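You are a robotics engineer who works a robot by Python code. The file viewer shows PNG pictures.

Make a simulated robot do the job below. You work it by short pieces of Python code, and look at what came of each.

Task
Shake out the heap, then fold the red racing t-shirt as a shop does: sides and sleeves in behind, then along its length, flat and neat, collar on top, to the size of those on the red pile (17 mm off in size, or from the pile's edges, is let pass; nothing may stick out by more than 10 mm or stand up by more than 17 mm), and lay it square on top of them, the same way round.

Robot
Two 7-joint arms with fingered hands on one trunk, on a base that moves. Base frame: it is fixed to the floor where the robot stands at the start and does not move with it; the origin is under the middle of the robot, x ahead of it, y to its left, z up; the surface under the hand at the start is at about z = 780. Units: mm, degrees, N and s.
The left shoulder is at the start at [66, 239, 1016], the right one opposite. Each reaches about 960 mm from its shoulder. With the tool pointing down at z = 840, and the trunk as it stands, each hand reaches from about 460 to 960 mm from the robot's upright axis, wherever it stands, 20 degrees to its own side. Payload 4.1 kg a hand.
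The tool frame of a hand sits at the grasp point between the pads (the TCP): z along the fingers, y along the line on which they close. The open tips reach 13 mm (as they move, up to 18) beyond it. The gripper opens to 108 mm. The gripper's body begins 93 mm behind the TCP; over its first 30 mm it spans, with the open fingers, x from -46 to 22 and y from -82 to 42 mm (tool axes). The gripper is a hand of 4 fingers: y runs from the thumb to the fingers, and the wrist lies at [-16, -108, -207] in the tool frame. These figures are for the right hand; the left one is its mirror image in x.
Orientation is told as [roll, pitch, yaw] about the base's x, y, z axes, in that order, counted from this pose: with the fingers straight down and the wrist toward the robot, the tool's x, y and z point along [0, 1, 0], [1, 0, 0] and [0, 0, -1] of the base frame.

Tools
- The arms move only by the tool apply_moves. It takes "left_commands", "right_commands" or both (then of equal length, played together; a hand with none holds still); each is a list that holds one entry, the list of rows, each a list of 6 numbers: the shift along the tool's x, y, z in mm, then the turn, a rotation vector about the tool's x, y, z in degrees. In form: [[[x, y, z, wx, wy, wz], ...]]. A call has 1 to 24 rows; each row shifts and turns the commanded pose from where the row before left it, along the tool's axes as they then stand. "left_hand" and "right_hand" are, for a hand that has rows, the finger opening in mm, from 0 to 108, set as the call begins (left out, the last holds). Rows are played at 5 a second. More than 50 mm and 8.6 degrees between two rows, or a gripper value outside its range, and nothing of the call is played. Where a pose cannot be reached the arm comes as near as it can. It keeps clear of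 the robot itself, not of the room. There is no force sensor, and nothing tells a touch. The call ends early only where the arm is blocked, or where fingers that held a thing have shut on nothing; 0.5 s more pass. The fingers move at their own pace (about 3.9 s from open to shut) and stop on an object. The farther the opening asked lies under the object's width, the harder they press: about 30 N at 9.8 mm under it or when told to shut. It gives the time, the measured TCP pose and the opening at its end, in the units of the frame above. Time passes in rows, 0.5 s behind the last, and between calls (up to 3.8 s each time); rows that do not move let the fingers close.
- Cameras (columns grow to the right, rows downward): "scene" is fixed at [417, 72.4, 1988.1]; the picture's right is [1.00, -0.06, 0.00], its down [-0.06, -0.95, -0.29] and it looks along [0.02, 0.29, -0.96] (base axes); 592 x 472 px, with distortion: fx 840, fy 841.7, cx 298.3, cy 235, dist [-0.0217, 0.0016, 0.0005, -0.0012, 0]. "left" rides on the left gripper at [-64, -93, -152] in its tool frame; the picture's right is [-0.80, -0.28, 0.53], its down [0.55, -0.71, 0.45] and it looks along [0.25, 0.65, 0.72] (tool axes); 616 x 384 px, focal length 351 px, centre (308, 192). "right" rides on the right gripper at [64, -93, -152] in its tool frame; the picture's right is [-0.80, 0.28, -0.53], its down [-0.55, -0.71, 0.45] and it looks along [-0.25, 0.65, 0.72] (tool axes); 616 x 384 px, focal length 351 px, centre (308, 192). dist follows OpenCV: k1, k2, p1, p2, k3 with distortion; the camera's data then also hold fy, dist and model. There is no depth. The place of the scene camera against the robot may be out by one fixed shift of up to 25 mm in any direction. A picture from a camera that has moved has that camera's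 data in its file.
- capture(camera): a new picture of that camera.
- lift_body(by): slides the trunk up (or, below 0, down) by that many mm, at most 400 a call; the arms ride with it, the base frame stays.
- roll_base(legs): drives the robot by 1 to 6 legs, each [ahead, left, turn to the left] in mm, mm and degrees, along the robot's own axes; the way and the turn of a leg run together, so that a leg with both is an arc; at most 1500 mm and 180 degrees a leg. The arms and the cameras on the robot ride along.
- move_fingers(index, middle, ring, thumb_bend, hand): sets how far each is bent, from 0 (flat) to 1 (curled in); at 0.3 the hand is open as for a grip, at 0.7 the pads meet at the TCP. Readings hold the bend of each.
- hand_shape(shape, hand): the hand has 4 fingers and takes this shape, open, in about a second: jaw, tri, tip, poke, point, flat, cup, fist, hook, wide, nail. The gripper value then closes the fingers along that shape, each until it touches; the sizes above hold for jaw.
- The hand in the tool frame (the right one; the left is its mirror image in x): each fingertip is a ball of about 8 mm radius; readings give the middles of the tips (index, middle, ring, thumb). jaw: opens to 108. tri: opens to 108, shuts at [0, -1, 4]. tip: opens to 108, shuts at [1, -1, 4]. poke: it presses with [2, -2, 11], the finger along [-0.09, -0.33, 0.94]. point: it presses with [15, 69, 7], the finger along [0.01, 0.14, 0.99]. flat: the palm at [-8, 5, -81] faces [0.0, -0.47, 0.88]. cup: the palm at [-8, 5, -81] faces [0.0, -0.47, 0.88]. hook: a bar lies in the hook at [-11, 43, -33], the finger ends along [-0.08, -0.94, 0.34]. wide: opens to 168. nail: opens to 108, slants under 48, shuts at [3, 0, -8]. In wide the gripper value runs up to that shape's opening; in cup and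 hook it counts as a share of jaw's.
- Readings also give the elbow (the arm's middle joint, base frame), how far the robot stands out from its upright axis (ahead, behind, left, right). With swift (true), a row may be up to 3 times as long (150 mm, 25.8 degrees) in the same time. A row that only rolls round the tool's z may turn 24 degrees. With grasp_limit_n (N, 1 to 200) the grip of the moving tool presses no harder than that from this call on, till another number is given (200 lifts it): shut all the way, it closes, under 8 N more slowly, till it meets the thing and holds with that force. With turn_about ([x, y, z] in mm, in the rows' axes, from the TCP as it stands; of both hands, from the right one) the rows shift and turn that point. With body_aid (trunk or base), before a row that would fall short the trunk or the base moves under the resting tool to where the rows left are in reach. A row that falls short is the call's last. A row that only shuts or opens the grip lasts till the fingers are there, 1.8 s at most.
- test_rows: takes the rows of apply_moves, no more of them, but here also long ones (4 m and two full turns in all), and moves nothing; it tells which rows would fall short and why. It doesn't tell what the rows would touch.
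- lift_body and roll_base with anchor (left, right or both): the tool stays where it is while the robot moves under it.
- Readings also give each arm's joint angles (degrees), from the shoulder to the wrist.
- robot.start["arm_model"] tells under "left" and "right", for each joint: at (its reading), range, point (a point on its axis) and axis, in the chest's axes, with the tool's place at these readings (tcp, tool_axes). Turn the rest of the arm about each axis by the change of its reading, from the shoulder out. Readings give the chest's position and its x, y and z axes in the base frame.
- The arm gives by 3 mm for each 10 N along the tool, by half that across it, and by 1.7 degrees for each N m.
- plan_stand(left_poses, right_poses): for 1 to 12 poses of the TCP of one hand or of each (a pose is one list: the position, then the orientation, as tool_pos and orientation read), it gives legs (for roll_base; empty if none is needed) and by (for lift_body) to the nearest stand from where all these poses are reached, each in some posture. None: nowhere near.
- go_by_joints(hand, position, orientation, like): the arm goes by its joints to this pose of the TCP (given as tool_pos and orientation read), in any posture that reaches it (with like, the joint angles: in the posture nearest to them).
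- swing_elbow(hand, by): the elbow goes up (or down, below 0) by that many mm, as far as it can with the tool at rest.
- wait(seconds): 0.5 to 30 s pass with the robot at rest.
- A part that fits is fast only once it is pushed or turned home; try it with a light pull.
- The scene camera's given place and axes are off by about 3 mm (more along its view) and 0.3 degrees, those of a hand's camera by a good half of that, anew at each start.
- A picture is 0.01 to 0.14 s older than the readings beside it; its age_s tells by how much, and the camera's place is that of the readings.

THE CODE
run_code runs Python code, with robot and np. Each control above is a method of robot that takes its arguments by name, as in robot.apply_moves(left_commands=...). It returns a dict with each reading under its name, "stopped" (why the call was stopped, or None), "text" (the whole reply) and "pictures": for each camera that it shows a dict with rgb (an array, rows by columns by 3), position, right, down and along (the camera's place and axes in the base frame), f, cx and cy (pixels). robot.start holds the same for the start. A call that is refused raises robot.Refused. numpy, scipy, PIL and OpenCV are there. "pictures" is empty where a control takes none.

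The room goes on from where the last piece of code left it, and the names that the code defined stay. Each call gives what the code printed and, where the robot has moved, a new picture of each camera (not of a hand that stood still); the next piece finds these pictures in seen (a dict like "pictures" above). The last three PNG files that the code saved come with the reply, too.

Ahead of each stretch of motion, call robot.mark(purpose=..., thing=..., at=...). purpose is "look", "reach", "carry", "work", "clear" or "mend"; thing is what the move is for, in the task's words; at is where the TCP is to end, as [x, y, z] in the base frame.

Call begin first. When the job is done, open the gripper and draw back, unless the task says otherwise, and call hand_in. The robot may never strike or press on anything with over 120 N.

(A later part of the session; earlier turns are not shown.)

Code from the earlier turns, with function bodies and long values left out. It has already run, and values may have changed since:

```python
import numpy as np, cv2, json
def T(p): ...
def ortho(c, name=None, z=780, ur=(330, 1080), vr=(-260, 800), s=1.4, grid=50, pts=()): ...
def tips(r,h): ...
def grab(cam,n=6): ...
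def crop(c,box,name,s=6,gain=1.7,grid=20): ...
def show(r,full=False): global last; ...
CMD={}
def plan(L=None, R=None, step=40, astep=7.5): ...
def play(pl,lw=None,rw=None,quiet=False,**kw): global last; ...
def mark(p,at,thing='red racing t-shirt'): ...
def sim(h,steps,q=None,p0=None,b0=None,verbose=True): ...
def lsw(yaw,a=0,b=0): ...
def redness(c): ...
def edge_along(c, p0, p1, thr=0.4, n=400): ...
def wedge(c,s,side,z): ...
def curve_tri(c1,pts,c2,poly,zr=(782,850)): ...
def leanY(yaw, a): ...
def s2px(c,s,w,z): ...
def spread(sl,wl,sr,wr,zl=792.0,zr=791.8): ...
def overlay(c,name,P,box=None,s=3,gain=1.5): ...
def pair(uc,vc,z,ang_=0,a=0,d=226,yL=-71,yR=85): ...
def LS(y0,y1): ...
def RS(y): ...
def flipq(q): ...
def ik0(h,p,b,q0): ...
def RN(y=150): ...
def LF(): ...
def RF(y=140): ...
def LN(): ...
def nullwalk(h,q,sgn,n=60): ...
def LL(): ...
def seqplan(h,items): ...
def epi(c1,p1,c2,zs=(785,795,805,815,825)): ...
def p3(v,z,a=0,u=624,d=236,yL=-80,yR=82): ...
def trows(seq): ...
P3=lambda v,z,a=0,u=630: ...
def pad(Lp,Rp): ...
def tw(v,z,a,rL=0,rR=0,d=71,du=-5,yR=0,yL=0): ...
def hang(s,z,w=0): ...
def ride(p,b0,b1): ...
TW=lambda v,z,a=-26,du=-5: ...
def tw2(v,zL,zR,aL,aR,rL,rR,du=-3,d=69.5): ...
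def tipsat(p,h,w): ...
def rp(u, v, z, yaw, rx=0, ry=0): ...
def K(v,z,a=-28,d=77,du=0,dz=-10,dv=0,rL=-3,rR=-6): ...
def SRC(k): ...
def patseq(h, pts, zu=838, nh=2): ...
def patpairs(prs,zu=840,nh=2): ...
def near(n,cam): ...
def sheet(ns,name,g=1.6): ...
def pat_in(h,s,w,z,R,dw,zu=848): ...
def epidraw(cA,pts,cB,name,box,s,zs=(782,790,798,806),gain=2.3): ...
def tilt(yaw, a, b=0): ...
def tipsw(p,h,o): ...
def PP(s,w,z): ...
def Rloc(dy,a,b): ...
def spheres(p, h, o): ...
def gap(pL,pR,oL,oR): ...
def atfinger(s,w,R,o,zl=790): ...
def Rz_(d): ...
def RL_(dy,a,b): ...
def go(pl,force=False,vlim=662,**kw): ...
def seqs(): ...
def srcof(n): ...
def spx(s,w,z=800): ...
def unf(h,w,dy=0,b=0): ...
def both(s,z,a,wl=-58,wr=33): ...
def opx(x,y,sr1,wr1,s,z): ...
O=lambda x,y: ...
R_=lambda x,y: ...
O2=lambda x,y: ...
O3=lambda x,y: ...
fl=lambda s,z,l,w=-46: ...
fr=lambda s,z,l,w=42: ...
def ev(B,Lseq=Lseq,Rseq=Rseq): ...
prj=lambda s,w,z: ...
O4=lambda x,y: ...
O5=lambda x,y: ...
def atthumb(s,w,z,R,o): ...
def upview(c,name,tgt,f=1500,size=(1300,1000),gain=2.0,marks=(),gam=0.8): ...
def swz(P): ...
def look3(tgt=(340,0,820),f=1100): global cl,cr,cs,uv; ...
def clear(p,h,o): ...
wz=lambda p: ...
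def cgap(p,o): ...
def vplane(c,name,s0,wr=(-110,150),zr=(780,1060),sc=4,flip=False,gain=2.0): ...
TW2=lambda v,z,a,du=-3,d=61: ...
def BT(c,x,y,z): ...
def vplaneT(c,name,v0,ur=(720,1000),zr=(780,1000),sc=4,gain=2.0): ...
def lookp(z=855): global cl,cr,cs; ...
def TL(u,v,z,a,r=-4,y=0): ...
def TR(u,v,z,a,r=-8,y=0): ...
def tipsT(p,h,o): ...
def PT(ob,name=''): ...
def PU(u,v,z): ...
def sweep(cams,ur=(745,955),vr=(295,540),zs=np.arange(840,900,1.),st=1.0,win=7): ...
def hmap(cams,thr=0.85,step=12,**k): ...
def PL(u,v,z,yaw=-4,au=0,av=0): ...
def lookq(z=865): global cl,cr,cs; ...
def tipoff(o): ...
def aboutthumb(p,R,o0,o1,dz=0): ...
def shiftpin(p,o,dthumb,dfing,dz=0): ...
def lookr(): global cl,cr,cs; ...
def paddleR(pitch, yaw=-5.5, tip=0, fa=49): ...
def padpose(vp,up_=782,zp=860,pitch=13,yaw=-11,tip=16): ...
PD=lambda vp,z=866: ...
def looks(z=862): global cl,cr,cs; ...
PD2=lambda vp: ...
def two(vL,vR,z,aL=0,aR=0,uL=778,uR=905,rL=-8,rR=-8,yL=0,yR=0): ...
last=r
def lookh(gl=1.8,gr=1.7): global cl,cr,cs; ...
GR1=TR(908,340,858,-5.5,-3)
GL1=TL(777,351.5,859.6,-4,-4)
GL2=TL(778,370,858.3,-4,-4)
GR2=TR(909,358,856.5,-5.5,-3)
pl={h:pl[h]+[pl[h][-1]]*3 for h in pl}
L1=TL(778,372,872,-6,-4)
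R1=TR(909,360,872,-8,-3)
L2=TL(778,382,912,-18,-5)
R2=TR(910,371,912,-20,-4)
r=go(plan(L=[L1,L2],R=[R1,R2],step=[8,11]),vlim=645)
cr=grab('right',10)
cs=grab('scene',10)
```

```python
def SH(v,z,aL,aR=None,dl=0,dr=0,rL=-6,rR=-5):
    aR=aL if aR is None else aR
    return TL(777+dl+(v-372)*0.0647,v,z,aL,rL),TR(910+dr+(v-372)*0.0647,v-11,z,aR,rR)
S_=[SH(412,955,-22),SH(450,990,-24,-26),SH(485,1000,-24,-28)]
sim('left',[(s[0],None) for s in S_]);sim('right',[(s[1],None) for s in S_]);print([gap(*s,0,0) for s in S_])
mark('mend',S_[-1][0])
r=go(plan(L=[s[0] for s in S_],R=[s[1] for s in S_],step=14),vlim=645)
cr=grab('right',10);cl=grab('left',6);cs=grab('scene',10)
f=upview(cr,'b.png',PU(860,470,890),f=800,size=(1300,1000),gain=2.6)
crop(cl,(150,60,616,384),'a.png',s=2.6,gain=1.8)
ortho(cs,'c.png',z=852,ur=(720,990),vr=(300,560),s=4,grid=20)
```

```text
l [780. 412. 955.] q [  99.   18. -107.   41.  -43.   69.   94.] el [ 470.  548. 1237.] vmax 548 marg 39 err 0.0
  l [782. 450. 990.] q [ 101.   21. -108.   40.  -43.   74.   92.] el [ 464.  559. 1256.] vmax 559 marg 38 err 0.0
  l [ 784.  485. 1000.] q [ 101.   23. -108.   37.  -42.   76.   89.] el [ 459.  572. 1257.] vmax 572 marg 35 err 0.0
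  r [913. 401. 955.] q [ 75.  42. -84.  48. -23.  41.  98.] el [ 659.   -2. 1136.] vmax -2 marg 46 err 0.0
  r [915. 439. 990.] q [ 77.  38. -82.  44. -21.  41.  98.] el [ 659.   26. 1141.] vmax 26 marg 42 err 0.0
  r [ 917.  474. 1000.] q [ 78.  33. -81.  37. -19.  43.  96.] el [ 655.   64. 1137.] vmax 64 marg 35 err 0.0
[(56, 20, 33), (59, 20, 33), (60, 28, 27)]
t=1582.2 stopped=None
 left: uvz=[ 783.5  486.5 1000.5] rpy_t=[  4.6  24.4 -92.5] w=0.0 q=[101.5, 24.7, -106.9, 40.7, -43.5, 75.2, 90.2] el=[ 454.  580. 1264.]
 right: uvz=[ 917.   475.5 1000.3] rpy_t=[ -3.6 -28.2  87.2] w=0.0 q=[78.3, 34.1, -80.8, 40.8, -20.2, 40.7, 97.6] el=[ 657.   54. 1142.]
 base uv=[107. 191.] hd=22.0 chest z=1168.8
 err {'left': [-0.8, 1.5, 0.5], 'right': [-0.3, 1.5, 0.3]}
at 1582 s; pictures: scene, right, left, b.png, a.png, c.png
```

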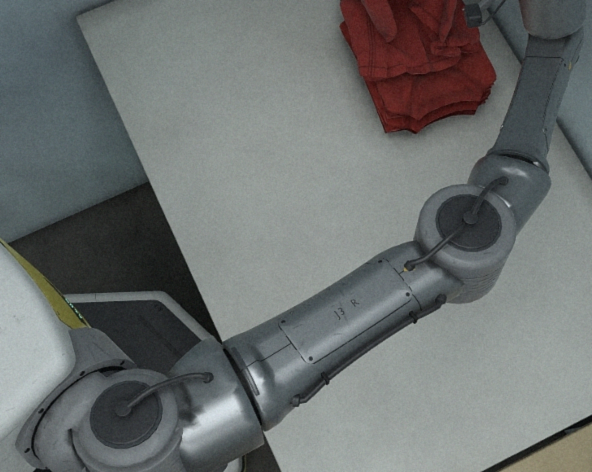

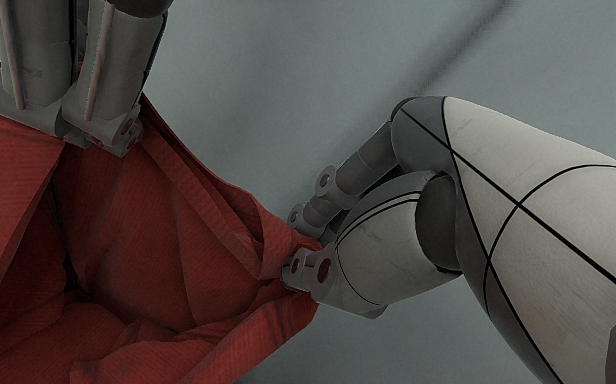

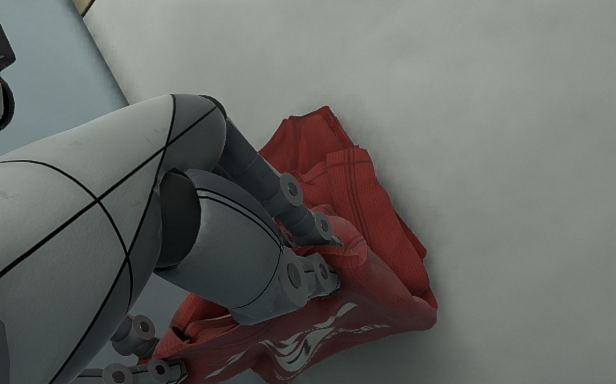

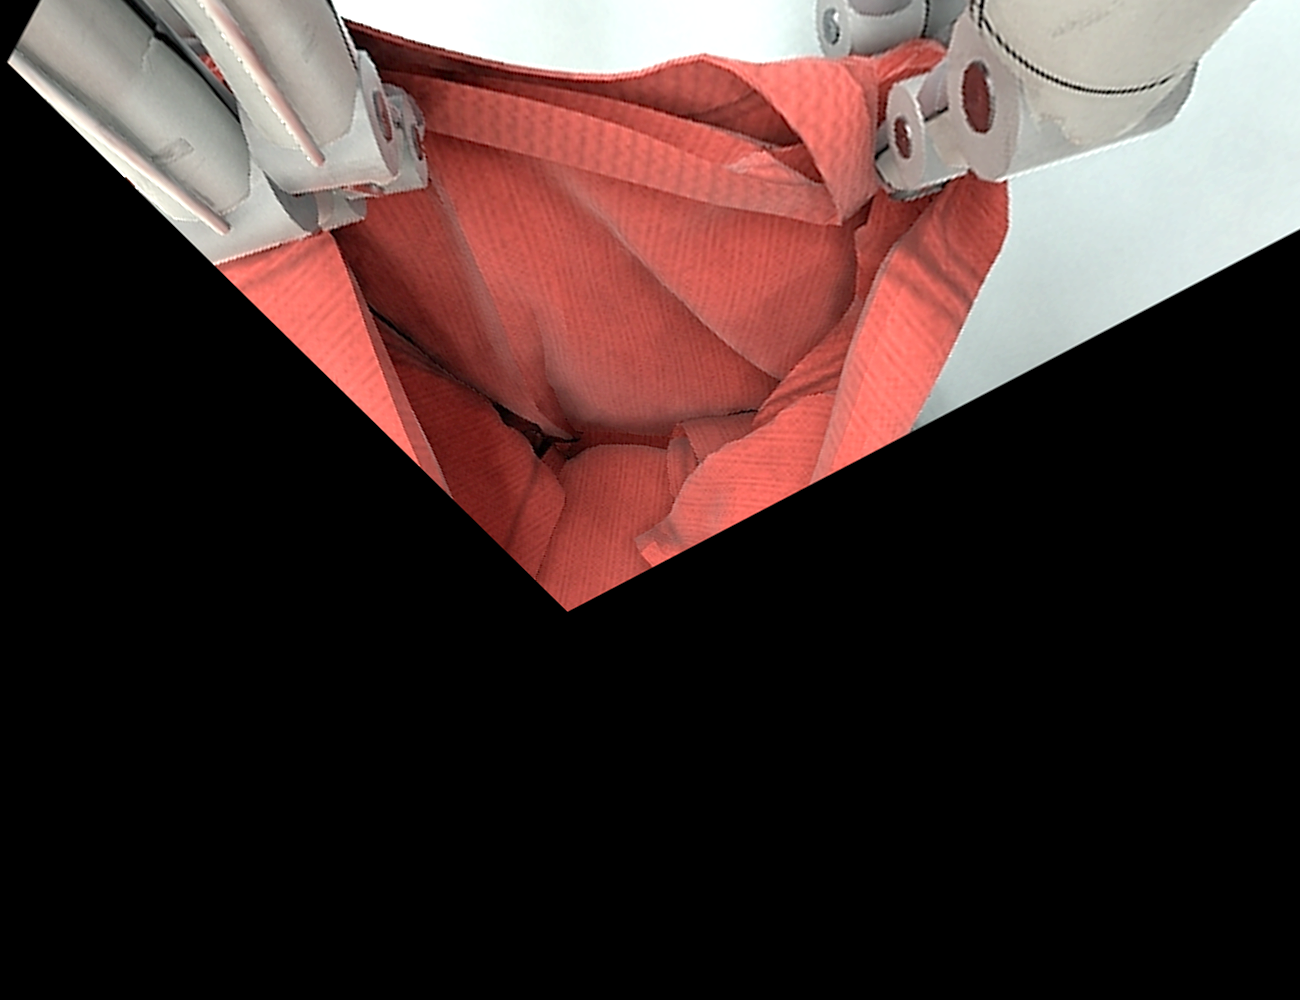

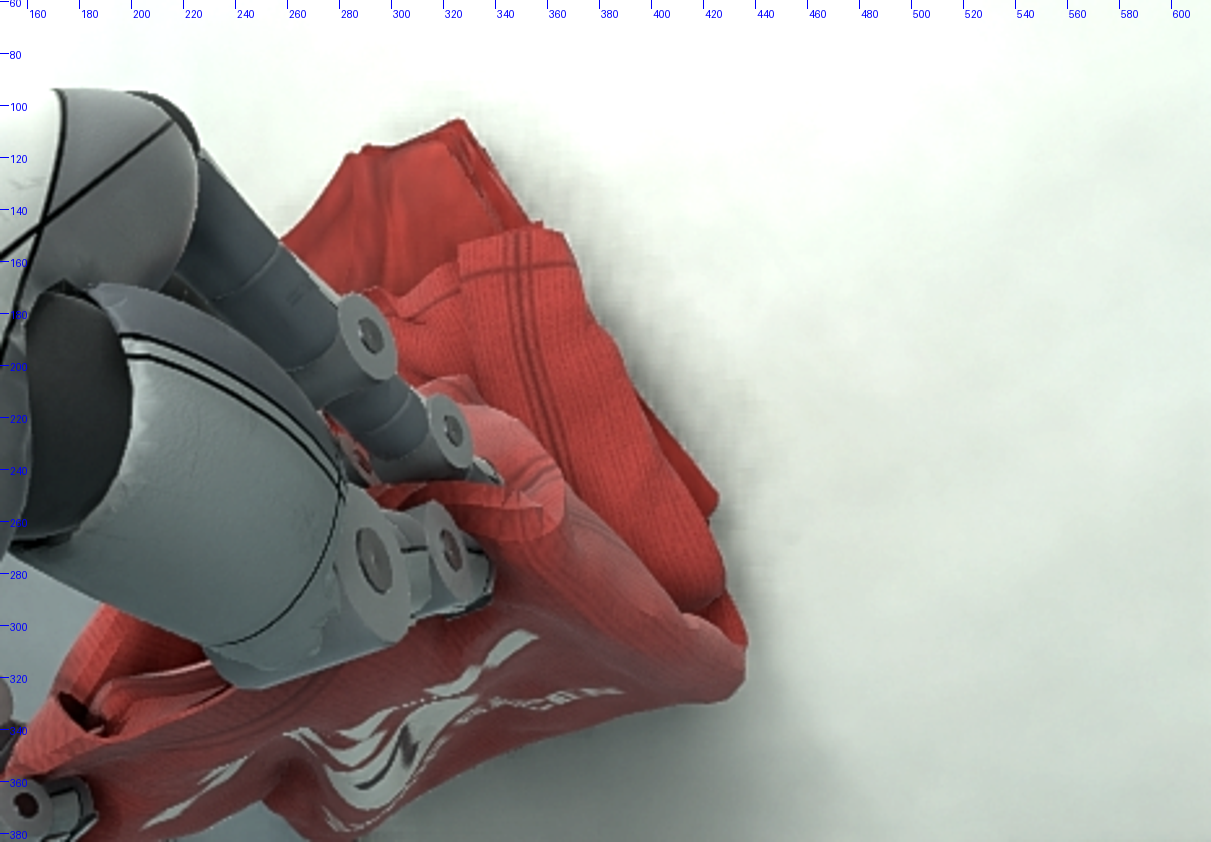

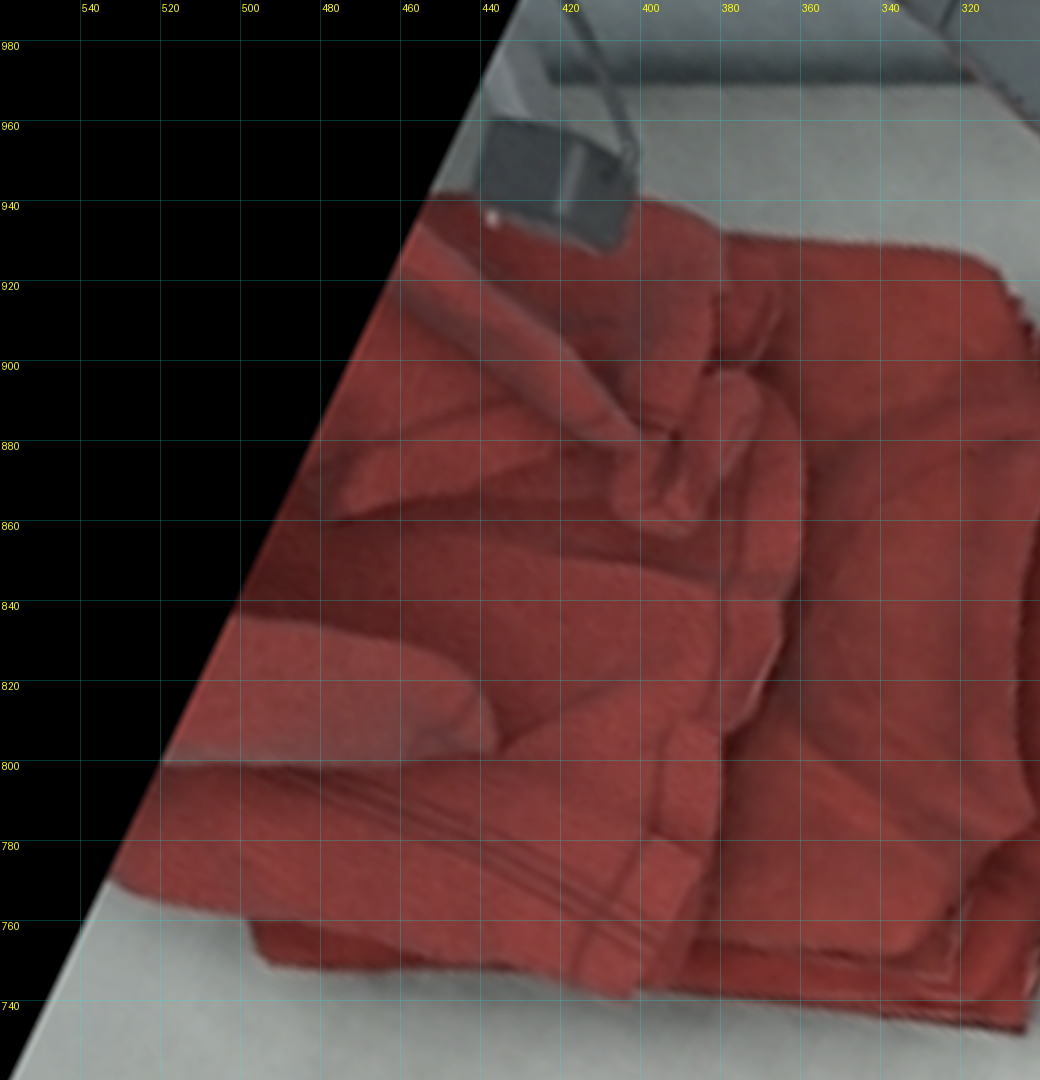

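```python
crop(cs,(330,0,510,140),'a.png',s=7,gain=2.4,grid=10)
crop(cr,(0,80,340,384),'b.png',s=3.6,gain=2.8)
crop(cl,(240,90,450,384),'c.png',s=3.8,gain=2.2)
print(T(np.array(cr['position'])),T(np.array(cl['position'])),T(np.array(cs['position'])))
```

```text
[ 835.28340125  327.44026875 1086.6       ] [ 708.45142252  514.57909201 1171.9       ] [ 413.75718472  -89.08283838 1988.1       ]
at 1582 s; pictures: a.png, b.png, c.png
```

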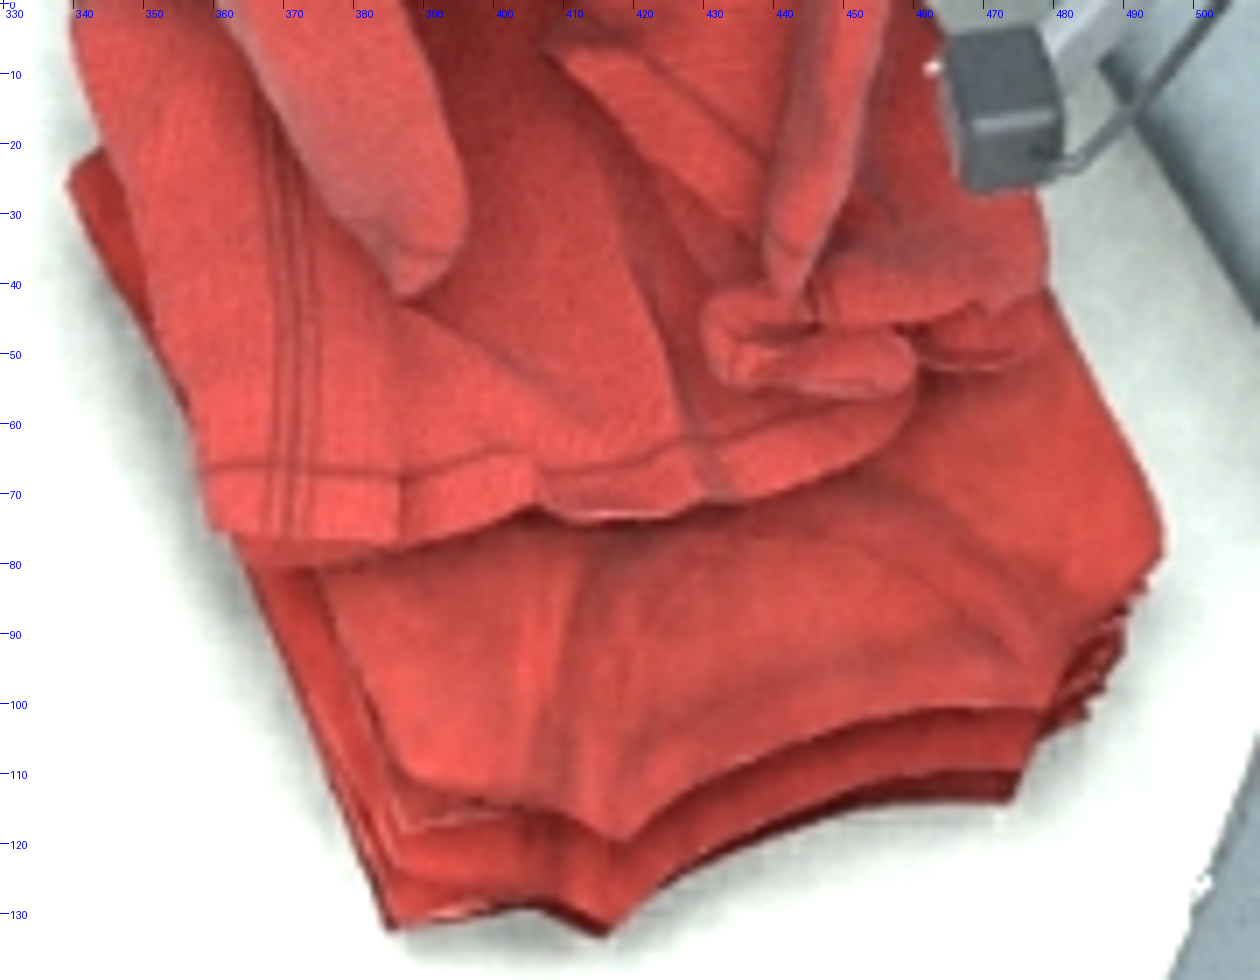

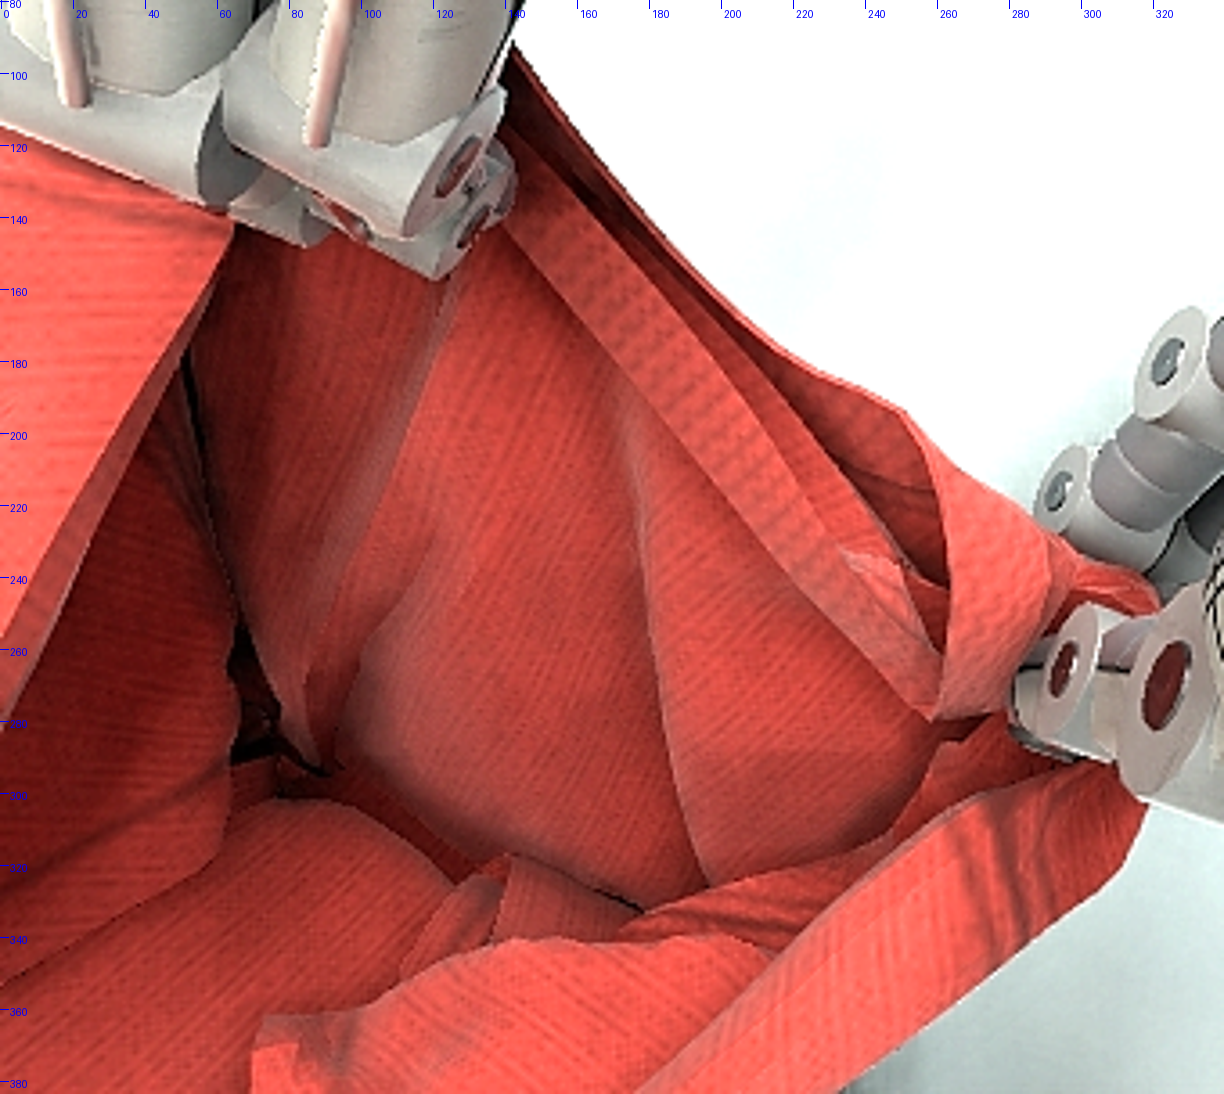

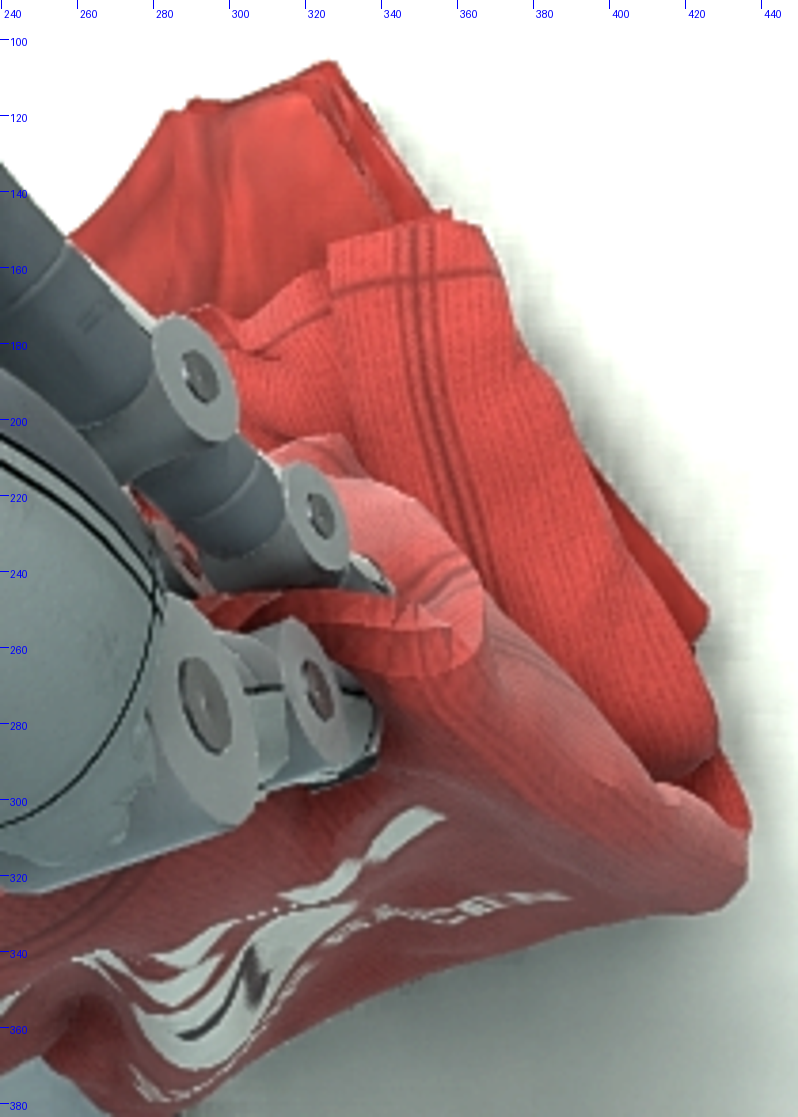

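```python
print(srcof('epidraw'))
for a in [(328,204),(333,208),(320,204)]: PT([(cs,387,41.5),(cl,*a)],'near tip')
for z in (870,890,910,930): print(z,BT(cs,387,41.5,z),BT(cs,442,42,z),BT(cs,409,7,z))
PT([(cs,409,7),(cr,71,362)],'far cuff low corner')
print('fold near corner',[BT(cl,436,308,z) for z in (845,855,865)],[BT(cl,428,328,z) for z in (845,855,865)],[BT(cl,330,350,z) for z in (845,855,865)])
def HUG(v,z,aL,aR,d,y,rL,rR,du=0):
    uc=843.5+du+(v-372)*0.0647
    return TL(uc-d,v,z,aL,rL,y),TR(uc+d,v-11*d/66,z,aR,rR,-y)
for d,y,rL,rR in [(50,20,-12,2),(42,28,-16,6),(38,32,-18,10),(45,35,-14,4)]:
    s=HUG(485,1005,-22,-28,d,y,rL,rR);print(d,y,gap(*s,0,0));sim('left',[(s[0],None)]);sim('right',[(s[1],None)])
```

```text
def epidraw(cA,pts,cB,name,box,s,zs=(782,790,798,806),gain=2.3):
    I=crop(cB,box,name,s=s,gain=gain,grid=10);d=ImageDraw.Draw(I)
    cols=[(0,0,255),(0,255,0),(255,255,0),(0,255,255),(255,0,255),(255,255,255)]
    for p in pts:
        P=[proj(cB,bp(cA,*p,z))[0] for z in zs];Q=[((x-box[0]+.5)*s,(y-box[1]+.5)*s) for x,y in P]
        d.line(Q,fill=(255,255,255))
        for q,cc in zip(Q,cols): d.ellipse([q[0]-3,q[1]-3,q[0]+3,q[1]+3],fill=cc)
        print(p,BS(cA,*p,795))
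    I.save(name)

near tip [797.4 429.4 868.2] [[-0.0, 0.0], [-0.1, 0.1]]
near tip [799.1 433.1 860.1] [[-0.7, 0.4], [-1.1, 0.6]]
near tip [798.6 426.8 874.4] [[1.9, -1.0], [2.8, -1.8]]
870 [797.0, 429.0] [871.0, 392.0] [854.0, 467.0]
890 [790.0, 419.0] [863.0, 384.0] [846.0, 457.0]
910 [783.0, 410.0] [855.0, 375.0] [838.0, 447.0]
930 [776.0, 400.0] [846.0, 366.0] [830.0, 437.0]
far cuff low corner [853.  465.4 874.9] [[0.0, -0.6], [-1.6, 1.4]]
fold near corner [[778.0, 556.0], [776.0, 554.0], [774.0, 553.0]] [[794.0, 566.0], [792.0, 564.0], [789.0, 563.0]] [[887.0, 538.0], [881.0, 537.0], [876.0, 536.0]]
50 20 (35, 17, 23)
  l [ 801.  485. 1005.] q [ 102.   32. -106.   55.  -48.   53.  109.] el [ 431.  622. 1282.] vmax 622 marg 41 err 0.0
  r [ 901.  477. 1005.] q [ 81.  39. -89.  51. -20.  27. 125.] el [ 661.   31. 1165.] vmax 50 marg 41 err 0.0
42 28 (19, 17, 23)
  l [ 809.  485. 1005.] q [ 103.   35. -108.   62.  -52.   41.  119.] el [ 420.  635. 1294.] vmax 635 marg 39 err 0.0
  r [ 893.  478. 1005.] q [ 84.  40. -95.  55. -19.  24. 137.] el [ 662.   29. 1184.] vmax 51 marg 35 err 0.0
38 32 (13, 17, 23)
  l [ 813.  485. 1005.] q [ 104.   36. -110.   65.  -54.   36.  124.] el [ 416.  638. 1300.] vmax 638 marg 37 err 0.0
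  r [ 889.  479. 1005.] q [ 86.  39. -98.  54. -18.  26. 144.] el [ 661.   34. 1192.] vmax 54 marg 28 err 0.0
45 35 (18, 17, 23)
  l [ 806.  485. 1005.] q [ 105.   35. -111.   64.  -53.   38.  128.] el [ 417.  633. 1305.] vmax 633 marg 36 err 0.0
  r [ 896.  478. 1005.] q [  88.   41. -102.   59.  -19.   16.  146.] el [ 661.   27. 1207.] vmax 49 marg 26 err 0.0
at 1582 s; pictures: none, as the robot has not moved
```

```python
import itertools
res=[]
for d,y,rL,rR,aL,aR in itertools.product((40,44),(32,42),(-16,-24),(4,12),(-22,-32),(-18,-28)):
    s=HUG(510,1025,aL,aR,d,y,rL,rR);g=gap(*s,0,0)
    q,a=sim('left',[(s[0],None)],verbose=False);q2,b=sim('right',[(s[1],None)],verbose=False)
    res.append((d,y,rL,rR,aL,aR,g[0],round(a[0][1]),round(a[0][2]),round(b[0][0],1),round(b[0][2])))
for x in res:
    if x[6]>=14 and x[7]<=646: print(x)
```

```text
(40, 32, -16, 12, -22, -28, 16, 646, 39, np.float64(0.0), 26)
(40, 32, -24, 12, -32, -18, 17, 631, 30, np.float64(0.0), 19)
(40, 32, -24, 12, -32, -28, 18, 631, 30, np.float64(0.0), 26)
(44, 32, -16, 12, -32, -18, 14, 618, 32, np.float64(0.0), 20)
(44, 32, -16, 12, -32, -28, 19, 618, 32, np.float64(0.0), 26)
(44, 32, -24, 4, -32, -28, 14, 633, 29, np.float64(0.0), 28)
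(44, 32, -24, 12, -32, -18, 22, 633, 29, np.float64(0.0), 20)
(44, 32, -24, 12, -32, -28, 26, 633, 29, np.float64(0.0), 26)
(44, 42, -24, 12, -32, -18, 18, 635, 18, np.float64(0.0), 5)
(44, 42, -24, 12, -32, -28, 20, 635, 18, np.float64(0.0), 12)
at 1582 s; pictures: none, as the robot has not moved
```

```python
s=HUG(505,1028,-28,-28,42,35,-20,12)
pl=plan(L=[s[0]],R=[s[1]],step=10,astep=5)
print(len(pl['left']),[gap(a,b,0,0)[0] for a,b in zip(pl['left'],pl['right'])])
sim('left',[(s[0],None)]);sim('right',[(s[1],None)])
mark('mend',s[0],thing='sleeves of the red racing t-shirt')
r=go(pl,vlim=648)
def looki():
    global cl,cr,cs
    cr=grab('right',8);cl=grab('left',6);cs=grab('scene',10)
    crop(cs,(330,0,510,140),'a.png',s=6,gain=2.4,grid=10)
    crop(cr,(0,60,400,384),'b.png',s=3,gain=2.6)
    crop(cl,(150,60,500,384),'c.png',s=3,gain=2.2)
looki()
```

```text
9 [57, 53, 48, 43, 38, 34, 30, 24, 18]
  l [ 810.  505. 1028.] q [ 109.   37. -115.   68.  -60.   33.  133.] el [ 406.  632. 1334.] vmax 634 marg 32 err 0.0
  r [ 894.  498. 1028.] q [  89.   36. -100.   48.  -18.   30.  151.] el [ 658.   62. 1205.] vmax 62 marg 21 err 0.0
t=1585.4 stopped=None
 left: uvz=[ 808.9  507.  1028.4] rpy_t=[ 32.1  12.8 -55.1] w=0.0 q=[110.8, 38.2, -115.8, 70.4, -59.7, 31.8, 133.3] el=[ 399.  634. 1343.]
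 right: uvz=[ 893.7  500.  1028.5] rpy_t=[ 27.4 -13.8  48. ] w=0.0 q=[89.5, 36.9, -99.9, 49.9, -19.1, 28.3, 151.9] el=[ 659.   56. 1212.]
 base uv=[107. 191.] hd=22.0 chest z=1169.3
 err {'left': [-1.2, 2.0, 0.4], 'right': [-0.4, 2.0, 0.5]}
at 1586 s; pictures: scene, right, left, a.png, b.png, c.png
```

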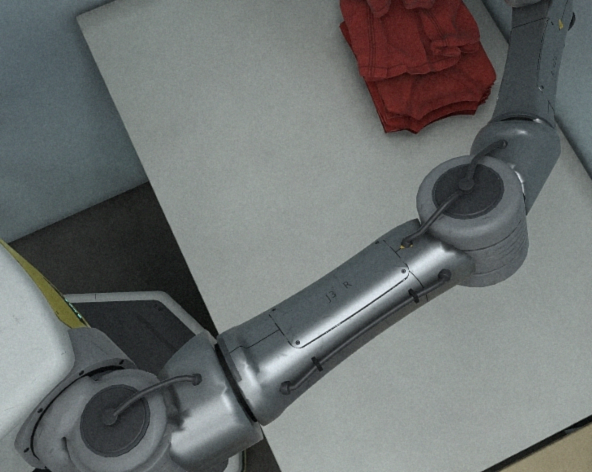

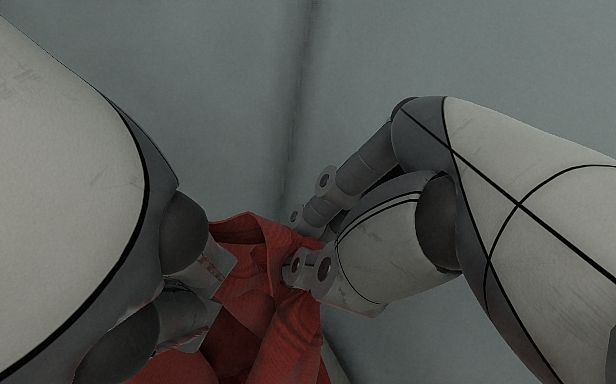

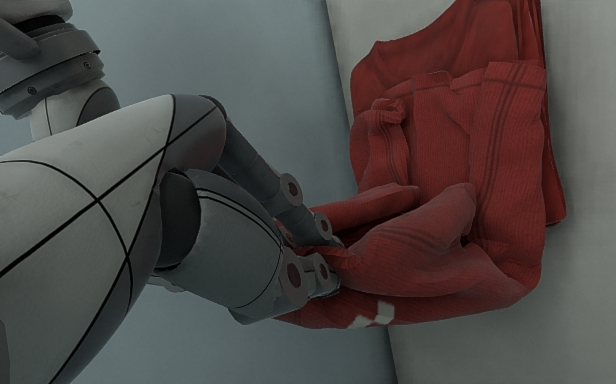

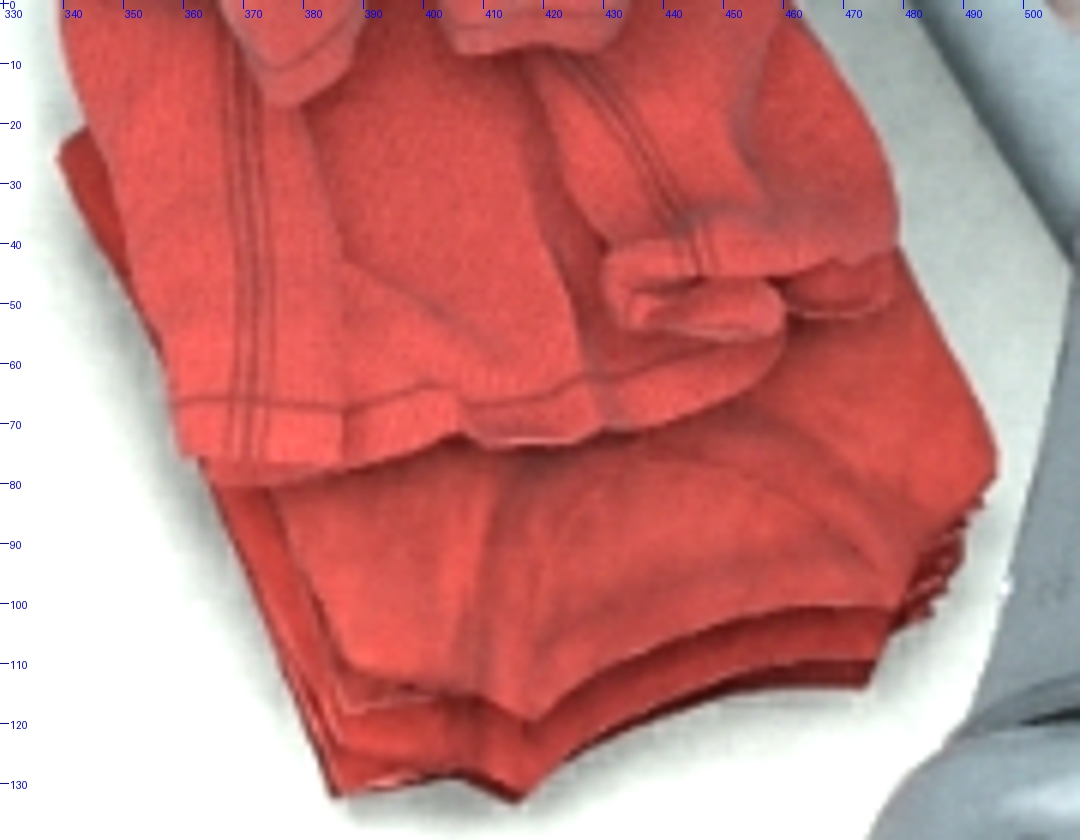

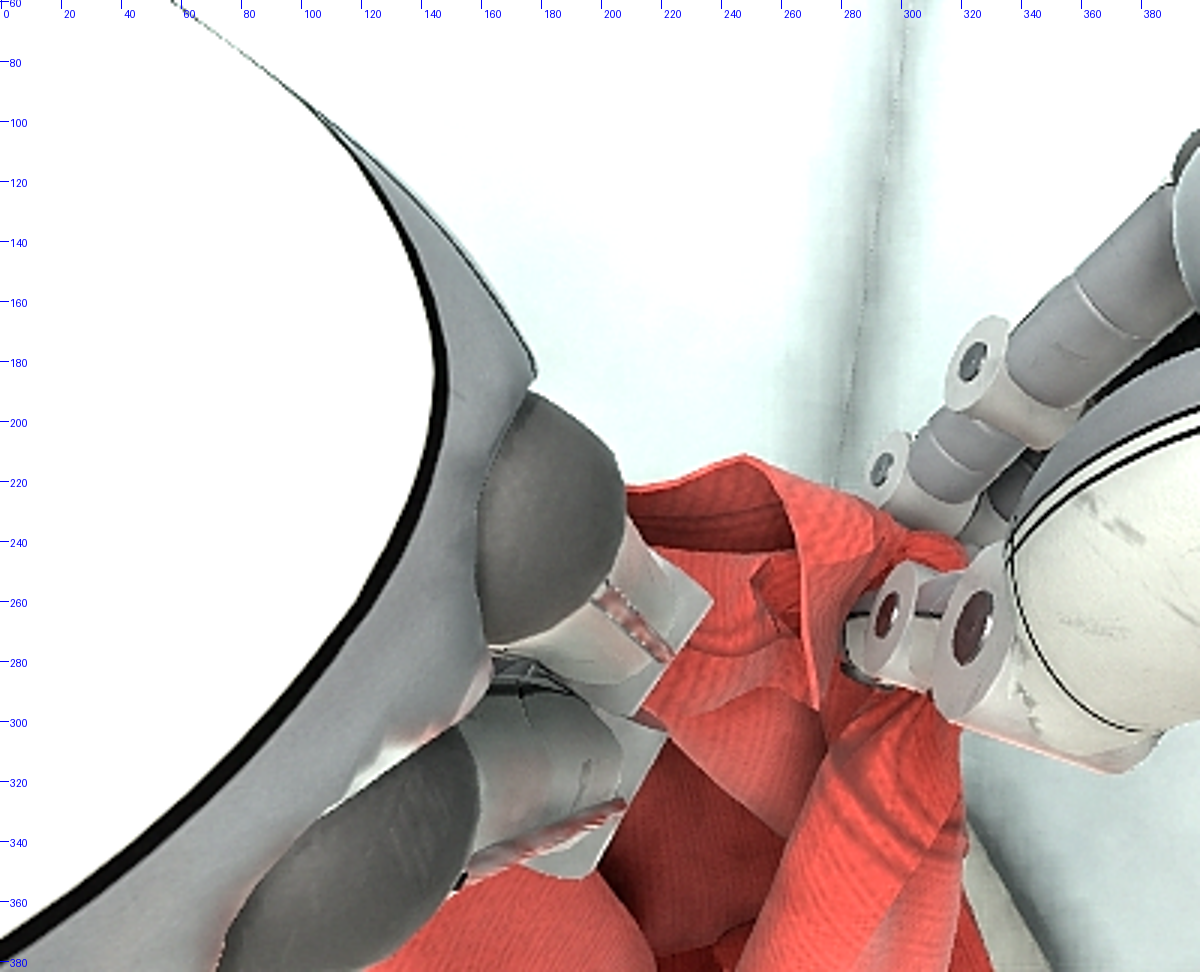

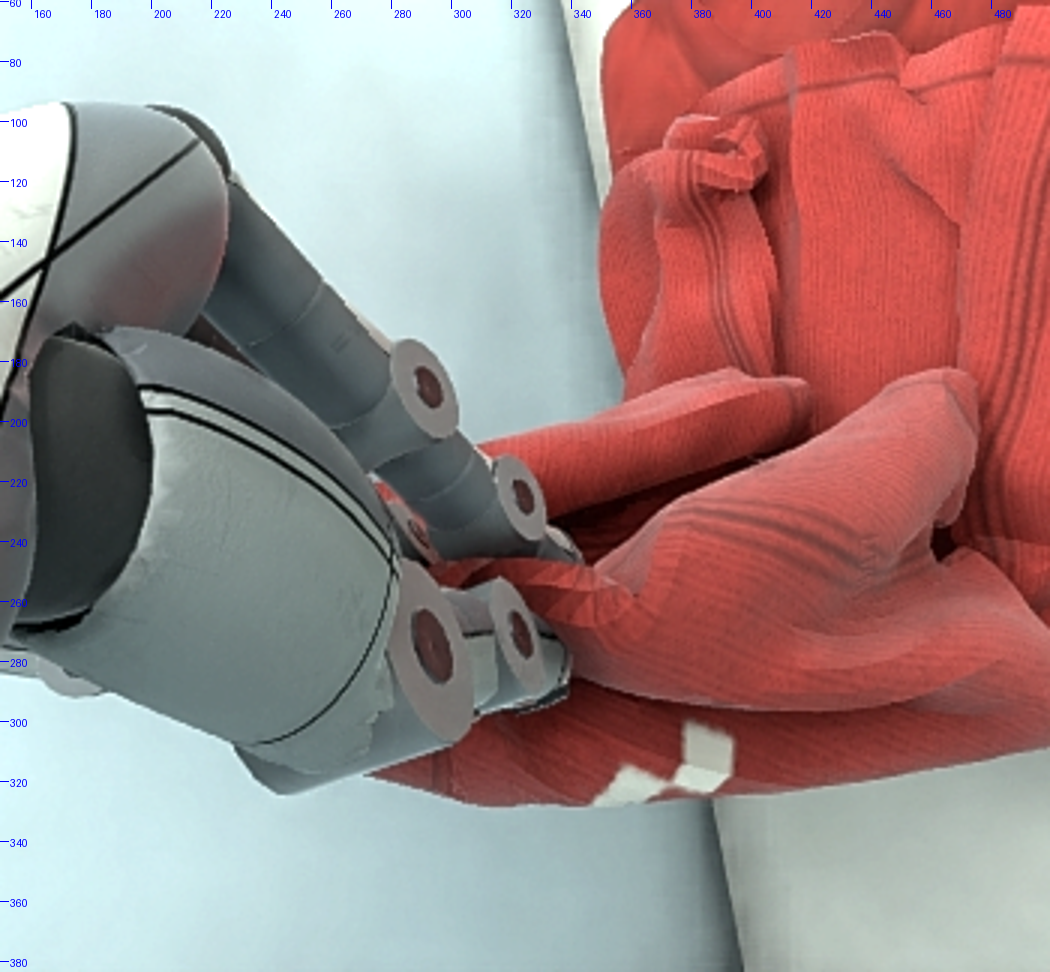

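```python
PT([(cs,377,17),(cl,468,183)],'near tip');PT([(cs,377,17),(cl,473,186)],'near tip')
PT([(cs,427,8),(cl,395,183)],'far tip');PT([(cs,405,8),(cl,418,188)],'far cuff corner')
PT([(cs,385.5,77),(cl,488,61)],'hem flap inner');PT([(cs,360,76),(cl,545,68)],'hem near corner')
print([BT(cl,540,290,z) for z in (845,860)],[BT(cl,515,305,z) for z in (845,860)])
crop(cl,(270,0,616,384),'c.png',s=3,gain=2.2)
ortho(cl,'a.png',z=855,ur=(720,990),vr=(300,600),s=3.6,grid=20)
print(T(np.array(cl['position'])))
```

```text
near tip [803.1 473.2 868.4] [[0.1, -0.1], [0.2, -0.1]]
near tip [804.5 476.3 861.2] [[-0.4, 0.5], [-1.1, 0.5]]
far tip [882.6 458.6 858.9] [[-0.2, 0.4], [-0.5, 0.4]]
far cuff corner [848.8 468.6 869.4] [[0.2, -0.3], [0.5, -0.3]]
hem flap inner [773.  382.7 856.5] [[0.5, -0.3], [1.1, -0.5]]
hem near corner [740.5 403.3 850. ] [[0.1, -0.1], [0.3, -0.1]]
[[778.0, 562.0], [772.0, 559.0]] [[798.0, 575.0], [791.0, 571.0]]
[ 658.62384125  486.28453167 1140.9       ]
at 1586 s; pictures: c.png, a.png
```

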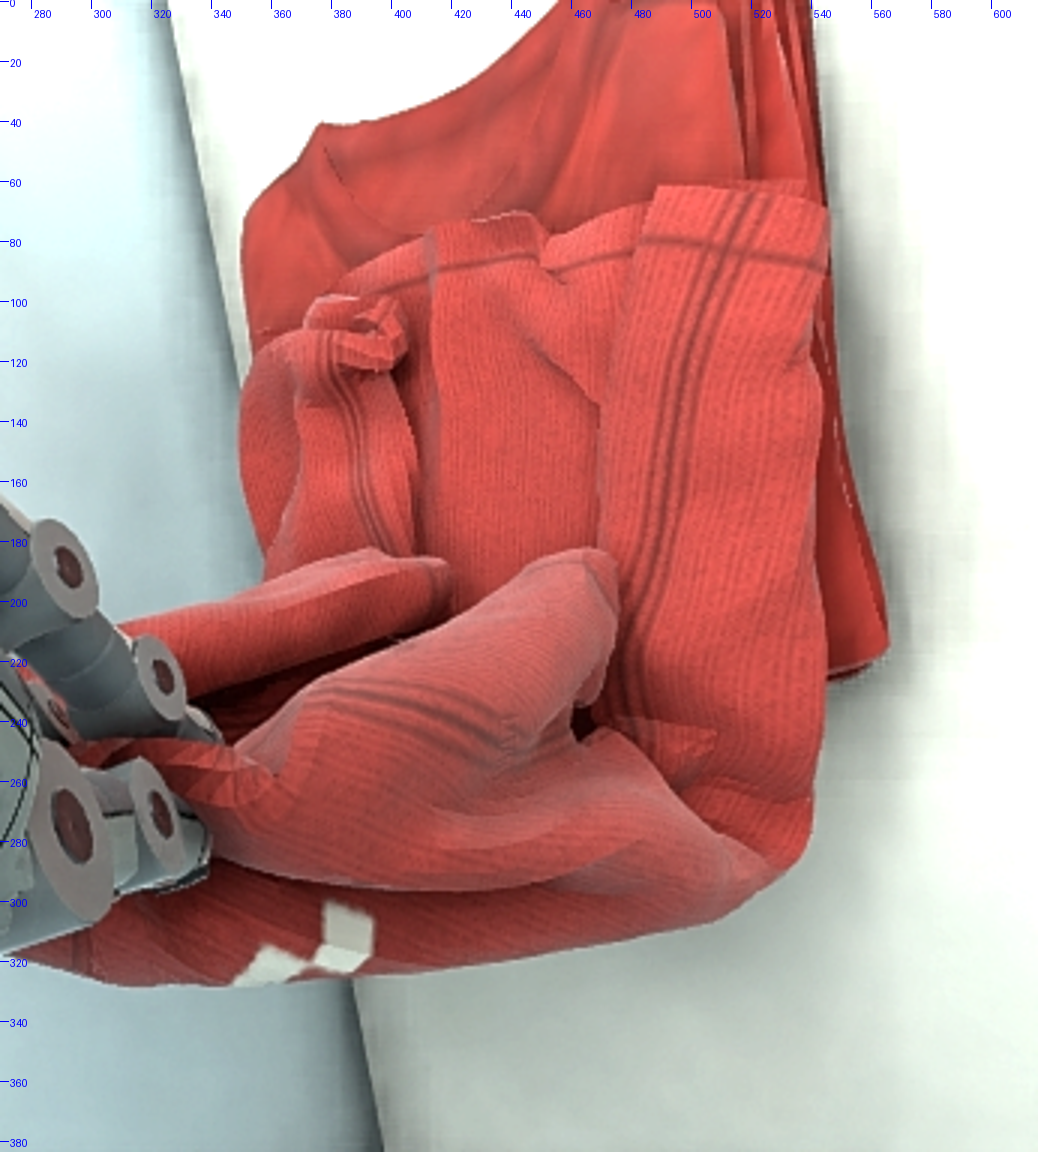

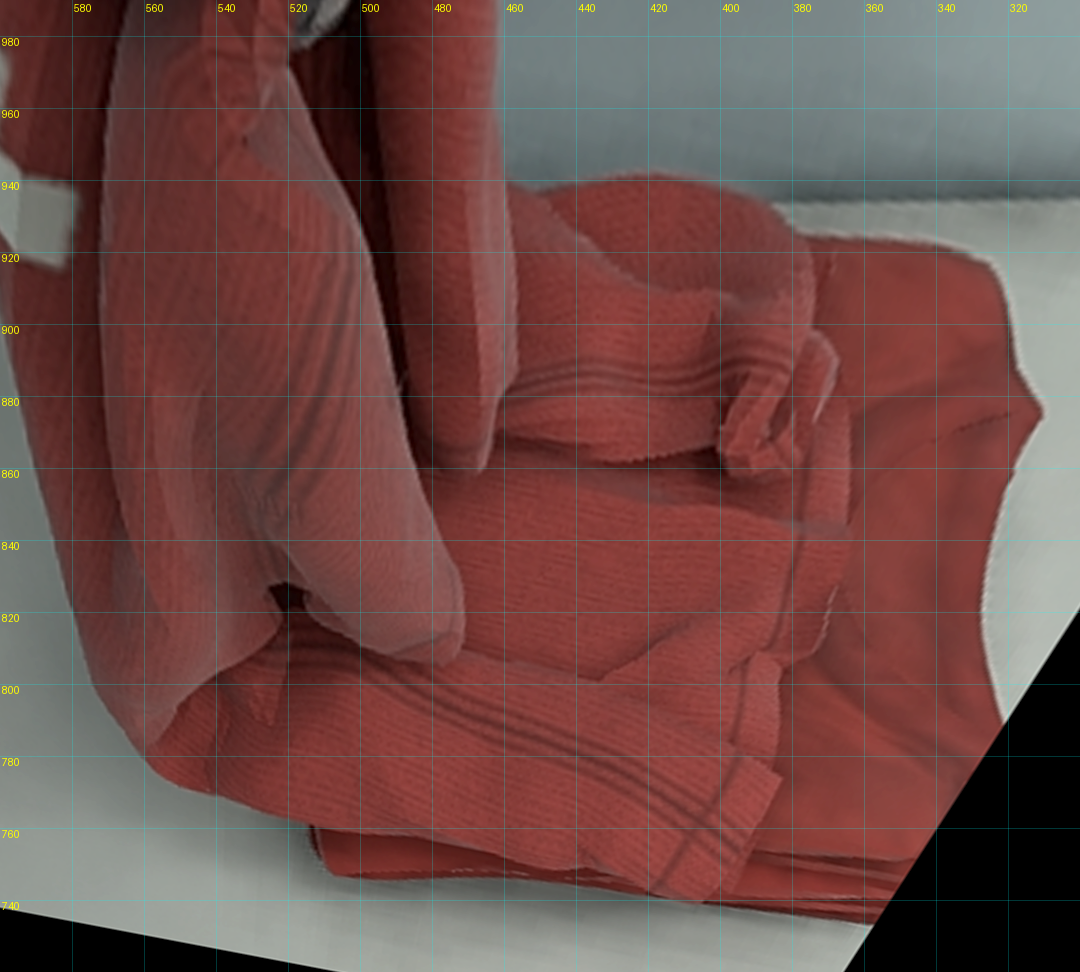

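```python
def H2(uL,vL,zL,uR,vR,zR,aL=-30,aR=-28,y=33,rL=-20,rR=12): return TL(uL,vL,zL,aL,rL,y),TR(uR,vR,zR,aR,rR,-y)
S_=[H2(838,510,1030,922,497,1018),H2(840,516,995,924,502,1008)]
sim('left',[(s[0],None) for s in S_]);sim('right',[(s[1],None) for s in S_]);print([gap(*s,0,0) for s in S_])
for s in S_:
    A,ra=spheres(s[1],'right',0);print('wall clearance',round(1005-max(T(a)[0]+b for a,b in zip(A,ra))))
```

```text
l [ 838.  510. 1030.] q [ 107.   33. -114.   59.  -56.   37.  125.] el [ 423.  615. 1317.] vmax 615 marg 33 err 0.0
  l [840. 516. 995.] q [ 105.   32. -114.   59.  -57.   34.  125.] el [ 429.  618. 1297.] vmax 618 marg 33 err 0.0
  r [ 922.  497. 1018.] q [ 86.  30. -98.  33. -14.  38. 142.] el [ 652.   94. 1176.] vmax 94 marg 30 err 0.0
  r [ 924.  502. 1008.] q [ 85.  28. -98.  30. -13.  39. 141.] el [ 649.  105. 1166.] vmax 105 marg 28 err 0.0
[(25, 17, 23), (19, 17, 23)]
wall clearance 9
wall clearance 7
at 1586 s; pictures: none, as the robot has not moved
```

```python
def wallc(p,o=0):
    A,ra=spheres(p,'right',o);x=[T(a)[0]+b for a,b in zip(A,ra)];return round(1005-max(x)),int(np.argmax(x))
print(wallc(CMD['right']))
for rR,y,rL in [(4,33,-22),(4,28,-24),(6,33,-24),(2,30,-26)]:
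    s=H2(832,516,995,917,500,1008,-30,-28,y,rL,rR);print(rR,y,rL,gap(*s,0,0),wallc(s[1]));sim('left',[(s[0],None)]);sim('right',[(s[1],None)])
```

```text
(37, 20)
4 33 -22 (17, 17, 23) (25, 18)
  l [832. 516. 995.] q [ 106.   34. -115.   63.  -60.   31.  128.] el [ 421.  625. 1307.] vmax 625 marg 32 err 0.0
  r [ 917.  500. 1008.] q [ 85.  35. -96.  46. -21.  24. 143.] el [ 658.   65. 1182.] vmax 65 marg 29 err 0.0
4 28 -24 (22, 17, 23) (26, 18)
  l [832. 516. 995.] q [ 105.   34. -113.   63.  -59.   32.  121.] el [ 421.  630. 1301.] vmax 630 marg 34 err 0.0
  r [ 917.  500. 1008.] q [ 84.  33. -93.  43. -19.  28. 135.] el [ 657.   69. 1171.] vmax 69 marg 37 err 0.0
6 33 -24 (20, 17, 23) (23, 18)
  l [832. 516. 995.] q [ 106.   35. -116.   65.  -62.   28.  129.] el [ 418.  628. 1310.] vmax 628 marg 31 err 0.0
  r [ 917.  500. 1008.] q [ 85.  34. -97.  43. -19.  27. 143.] el [ 657.   71. 1180.] vmax 71 marg 29 err 0.0
2 30 -26 (21, 17, 23) (28, 18)
  l [832. 516. 995.] q [ 105.   35. -115.   65.  -62.   28.  126.] el [ 417.  632. 1307.] vmax 632 marg 32 err 0.0
  r [ 917.  500. 1008.] q [ 84.  35. -94.  46. -21.  24. 138.] el [ 658.   62. 1176.] vmax 62 marg 34 err 0.0
at 1586 s; pictures: none, as the robot has not moved
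```

```python
S_=[H2(833,510,1032,917,497,1020,-30,-28,30,-24,4),H2(835,516,995,918,501,1008,-30,-28,30,-24,4)]
pl=plan(L=[s[0] for s in S_],R=[s[1] for s in S_],step=9,astep=5)
print([gap(a,b,0,0)[0] for a,b in zip(pl['left'],pl['right'])])
r=go(pl,vlim=648)
def looki():
    global cl,cr,cs
    cr=grab('right',8);cl=grab('left',6);cs=grab('scene',10)
    crop(cs,(330,0,510,100),'a.png',s=6,gain=2.4,grid=10)
    crop(cr,(0,160,400,384),'b.png',s=2.5,gain=2.6)
    crop(cl,(270,0,616,384),'c.png',s=2.8,gain=2.2)
looki()
```

```text
[21, 22, 22, 23, 22, 20, 19, 19]
t=1588.8 stopped=None
 left: uvz=[834.  517.5 995.5] rpy_t=[ 35.6  15.2 -58.7] w=0.0 q=[106.0, 35.3, -114.6, 64.8, -60.7, 30.4, 125.1] el=[ 416.  630. 1310.]
 right: uvz=[ 917.9  501.9 1009.1] rpy_t=[ 20.1 -20.7  52.3] w=0.0 q=[85.1, 35.0, -94.5, 46.6, -20.4, 25.0, 139.2] el=[ 659.   61. 1181.]
 base uv=[107. 191.] hd=22.0 chest z=1169.3
 err {'left': [-1.0, 1.5, 0.5], 'right': [-0.1, 0.9, 1.1]}
at 1589 s; pictures: scene, right, left, a.png, b.png, c.png
```

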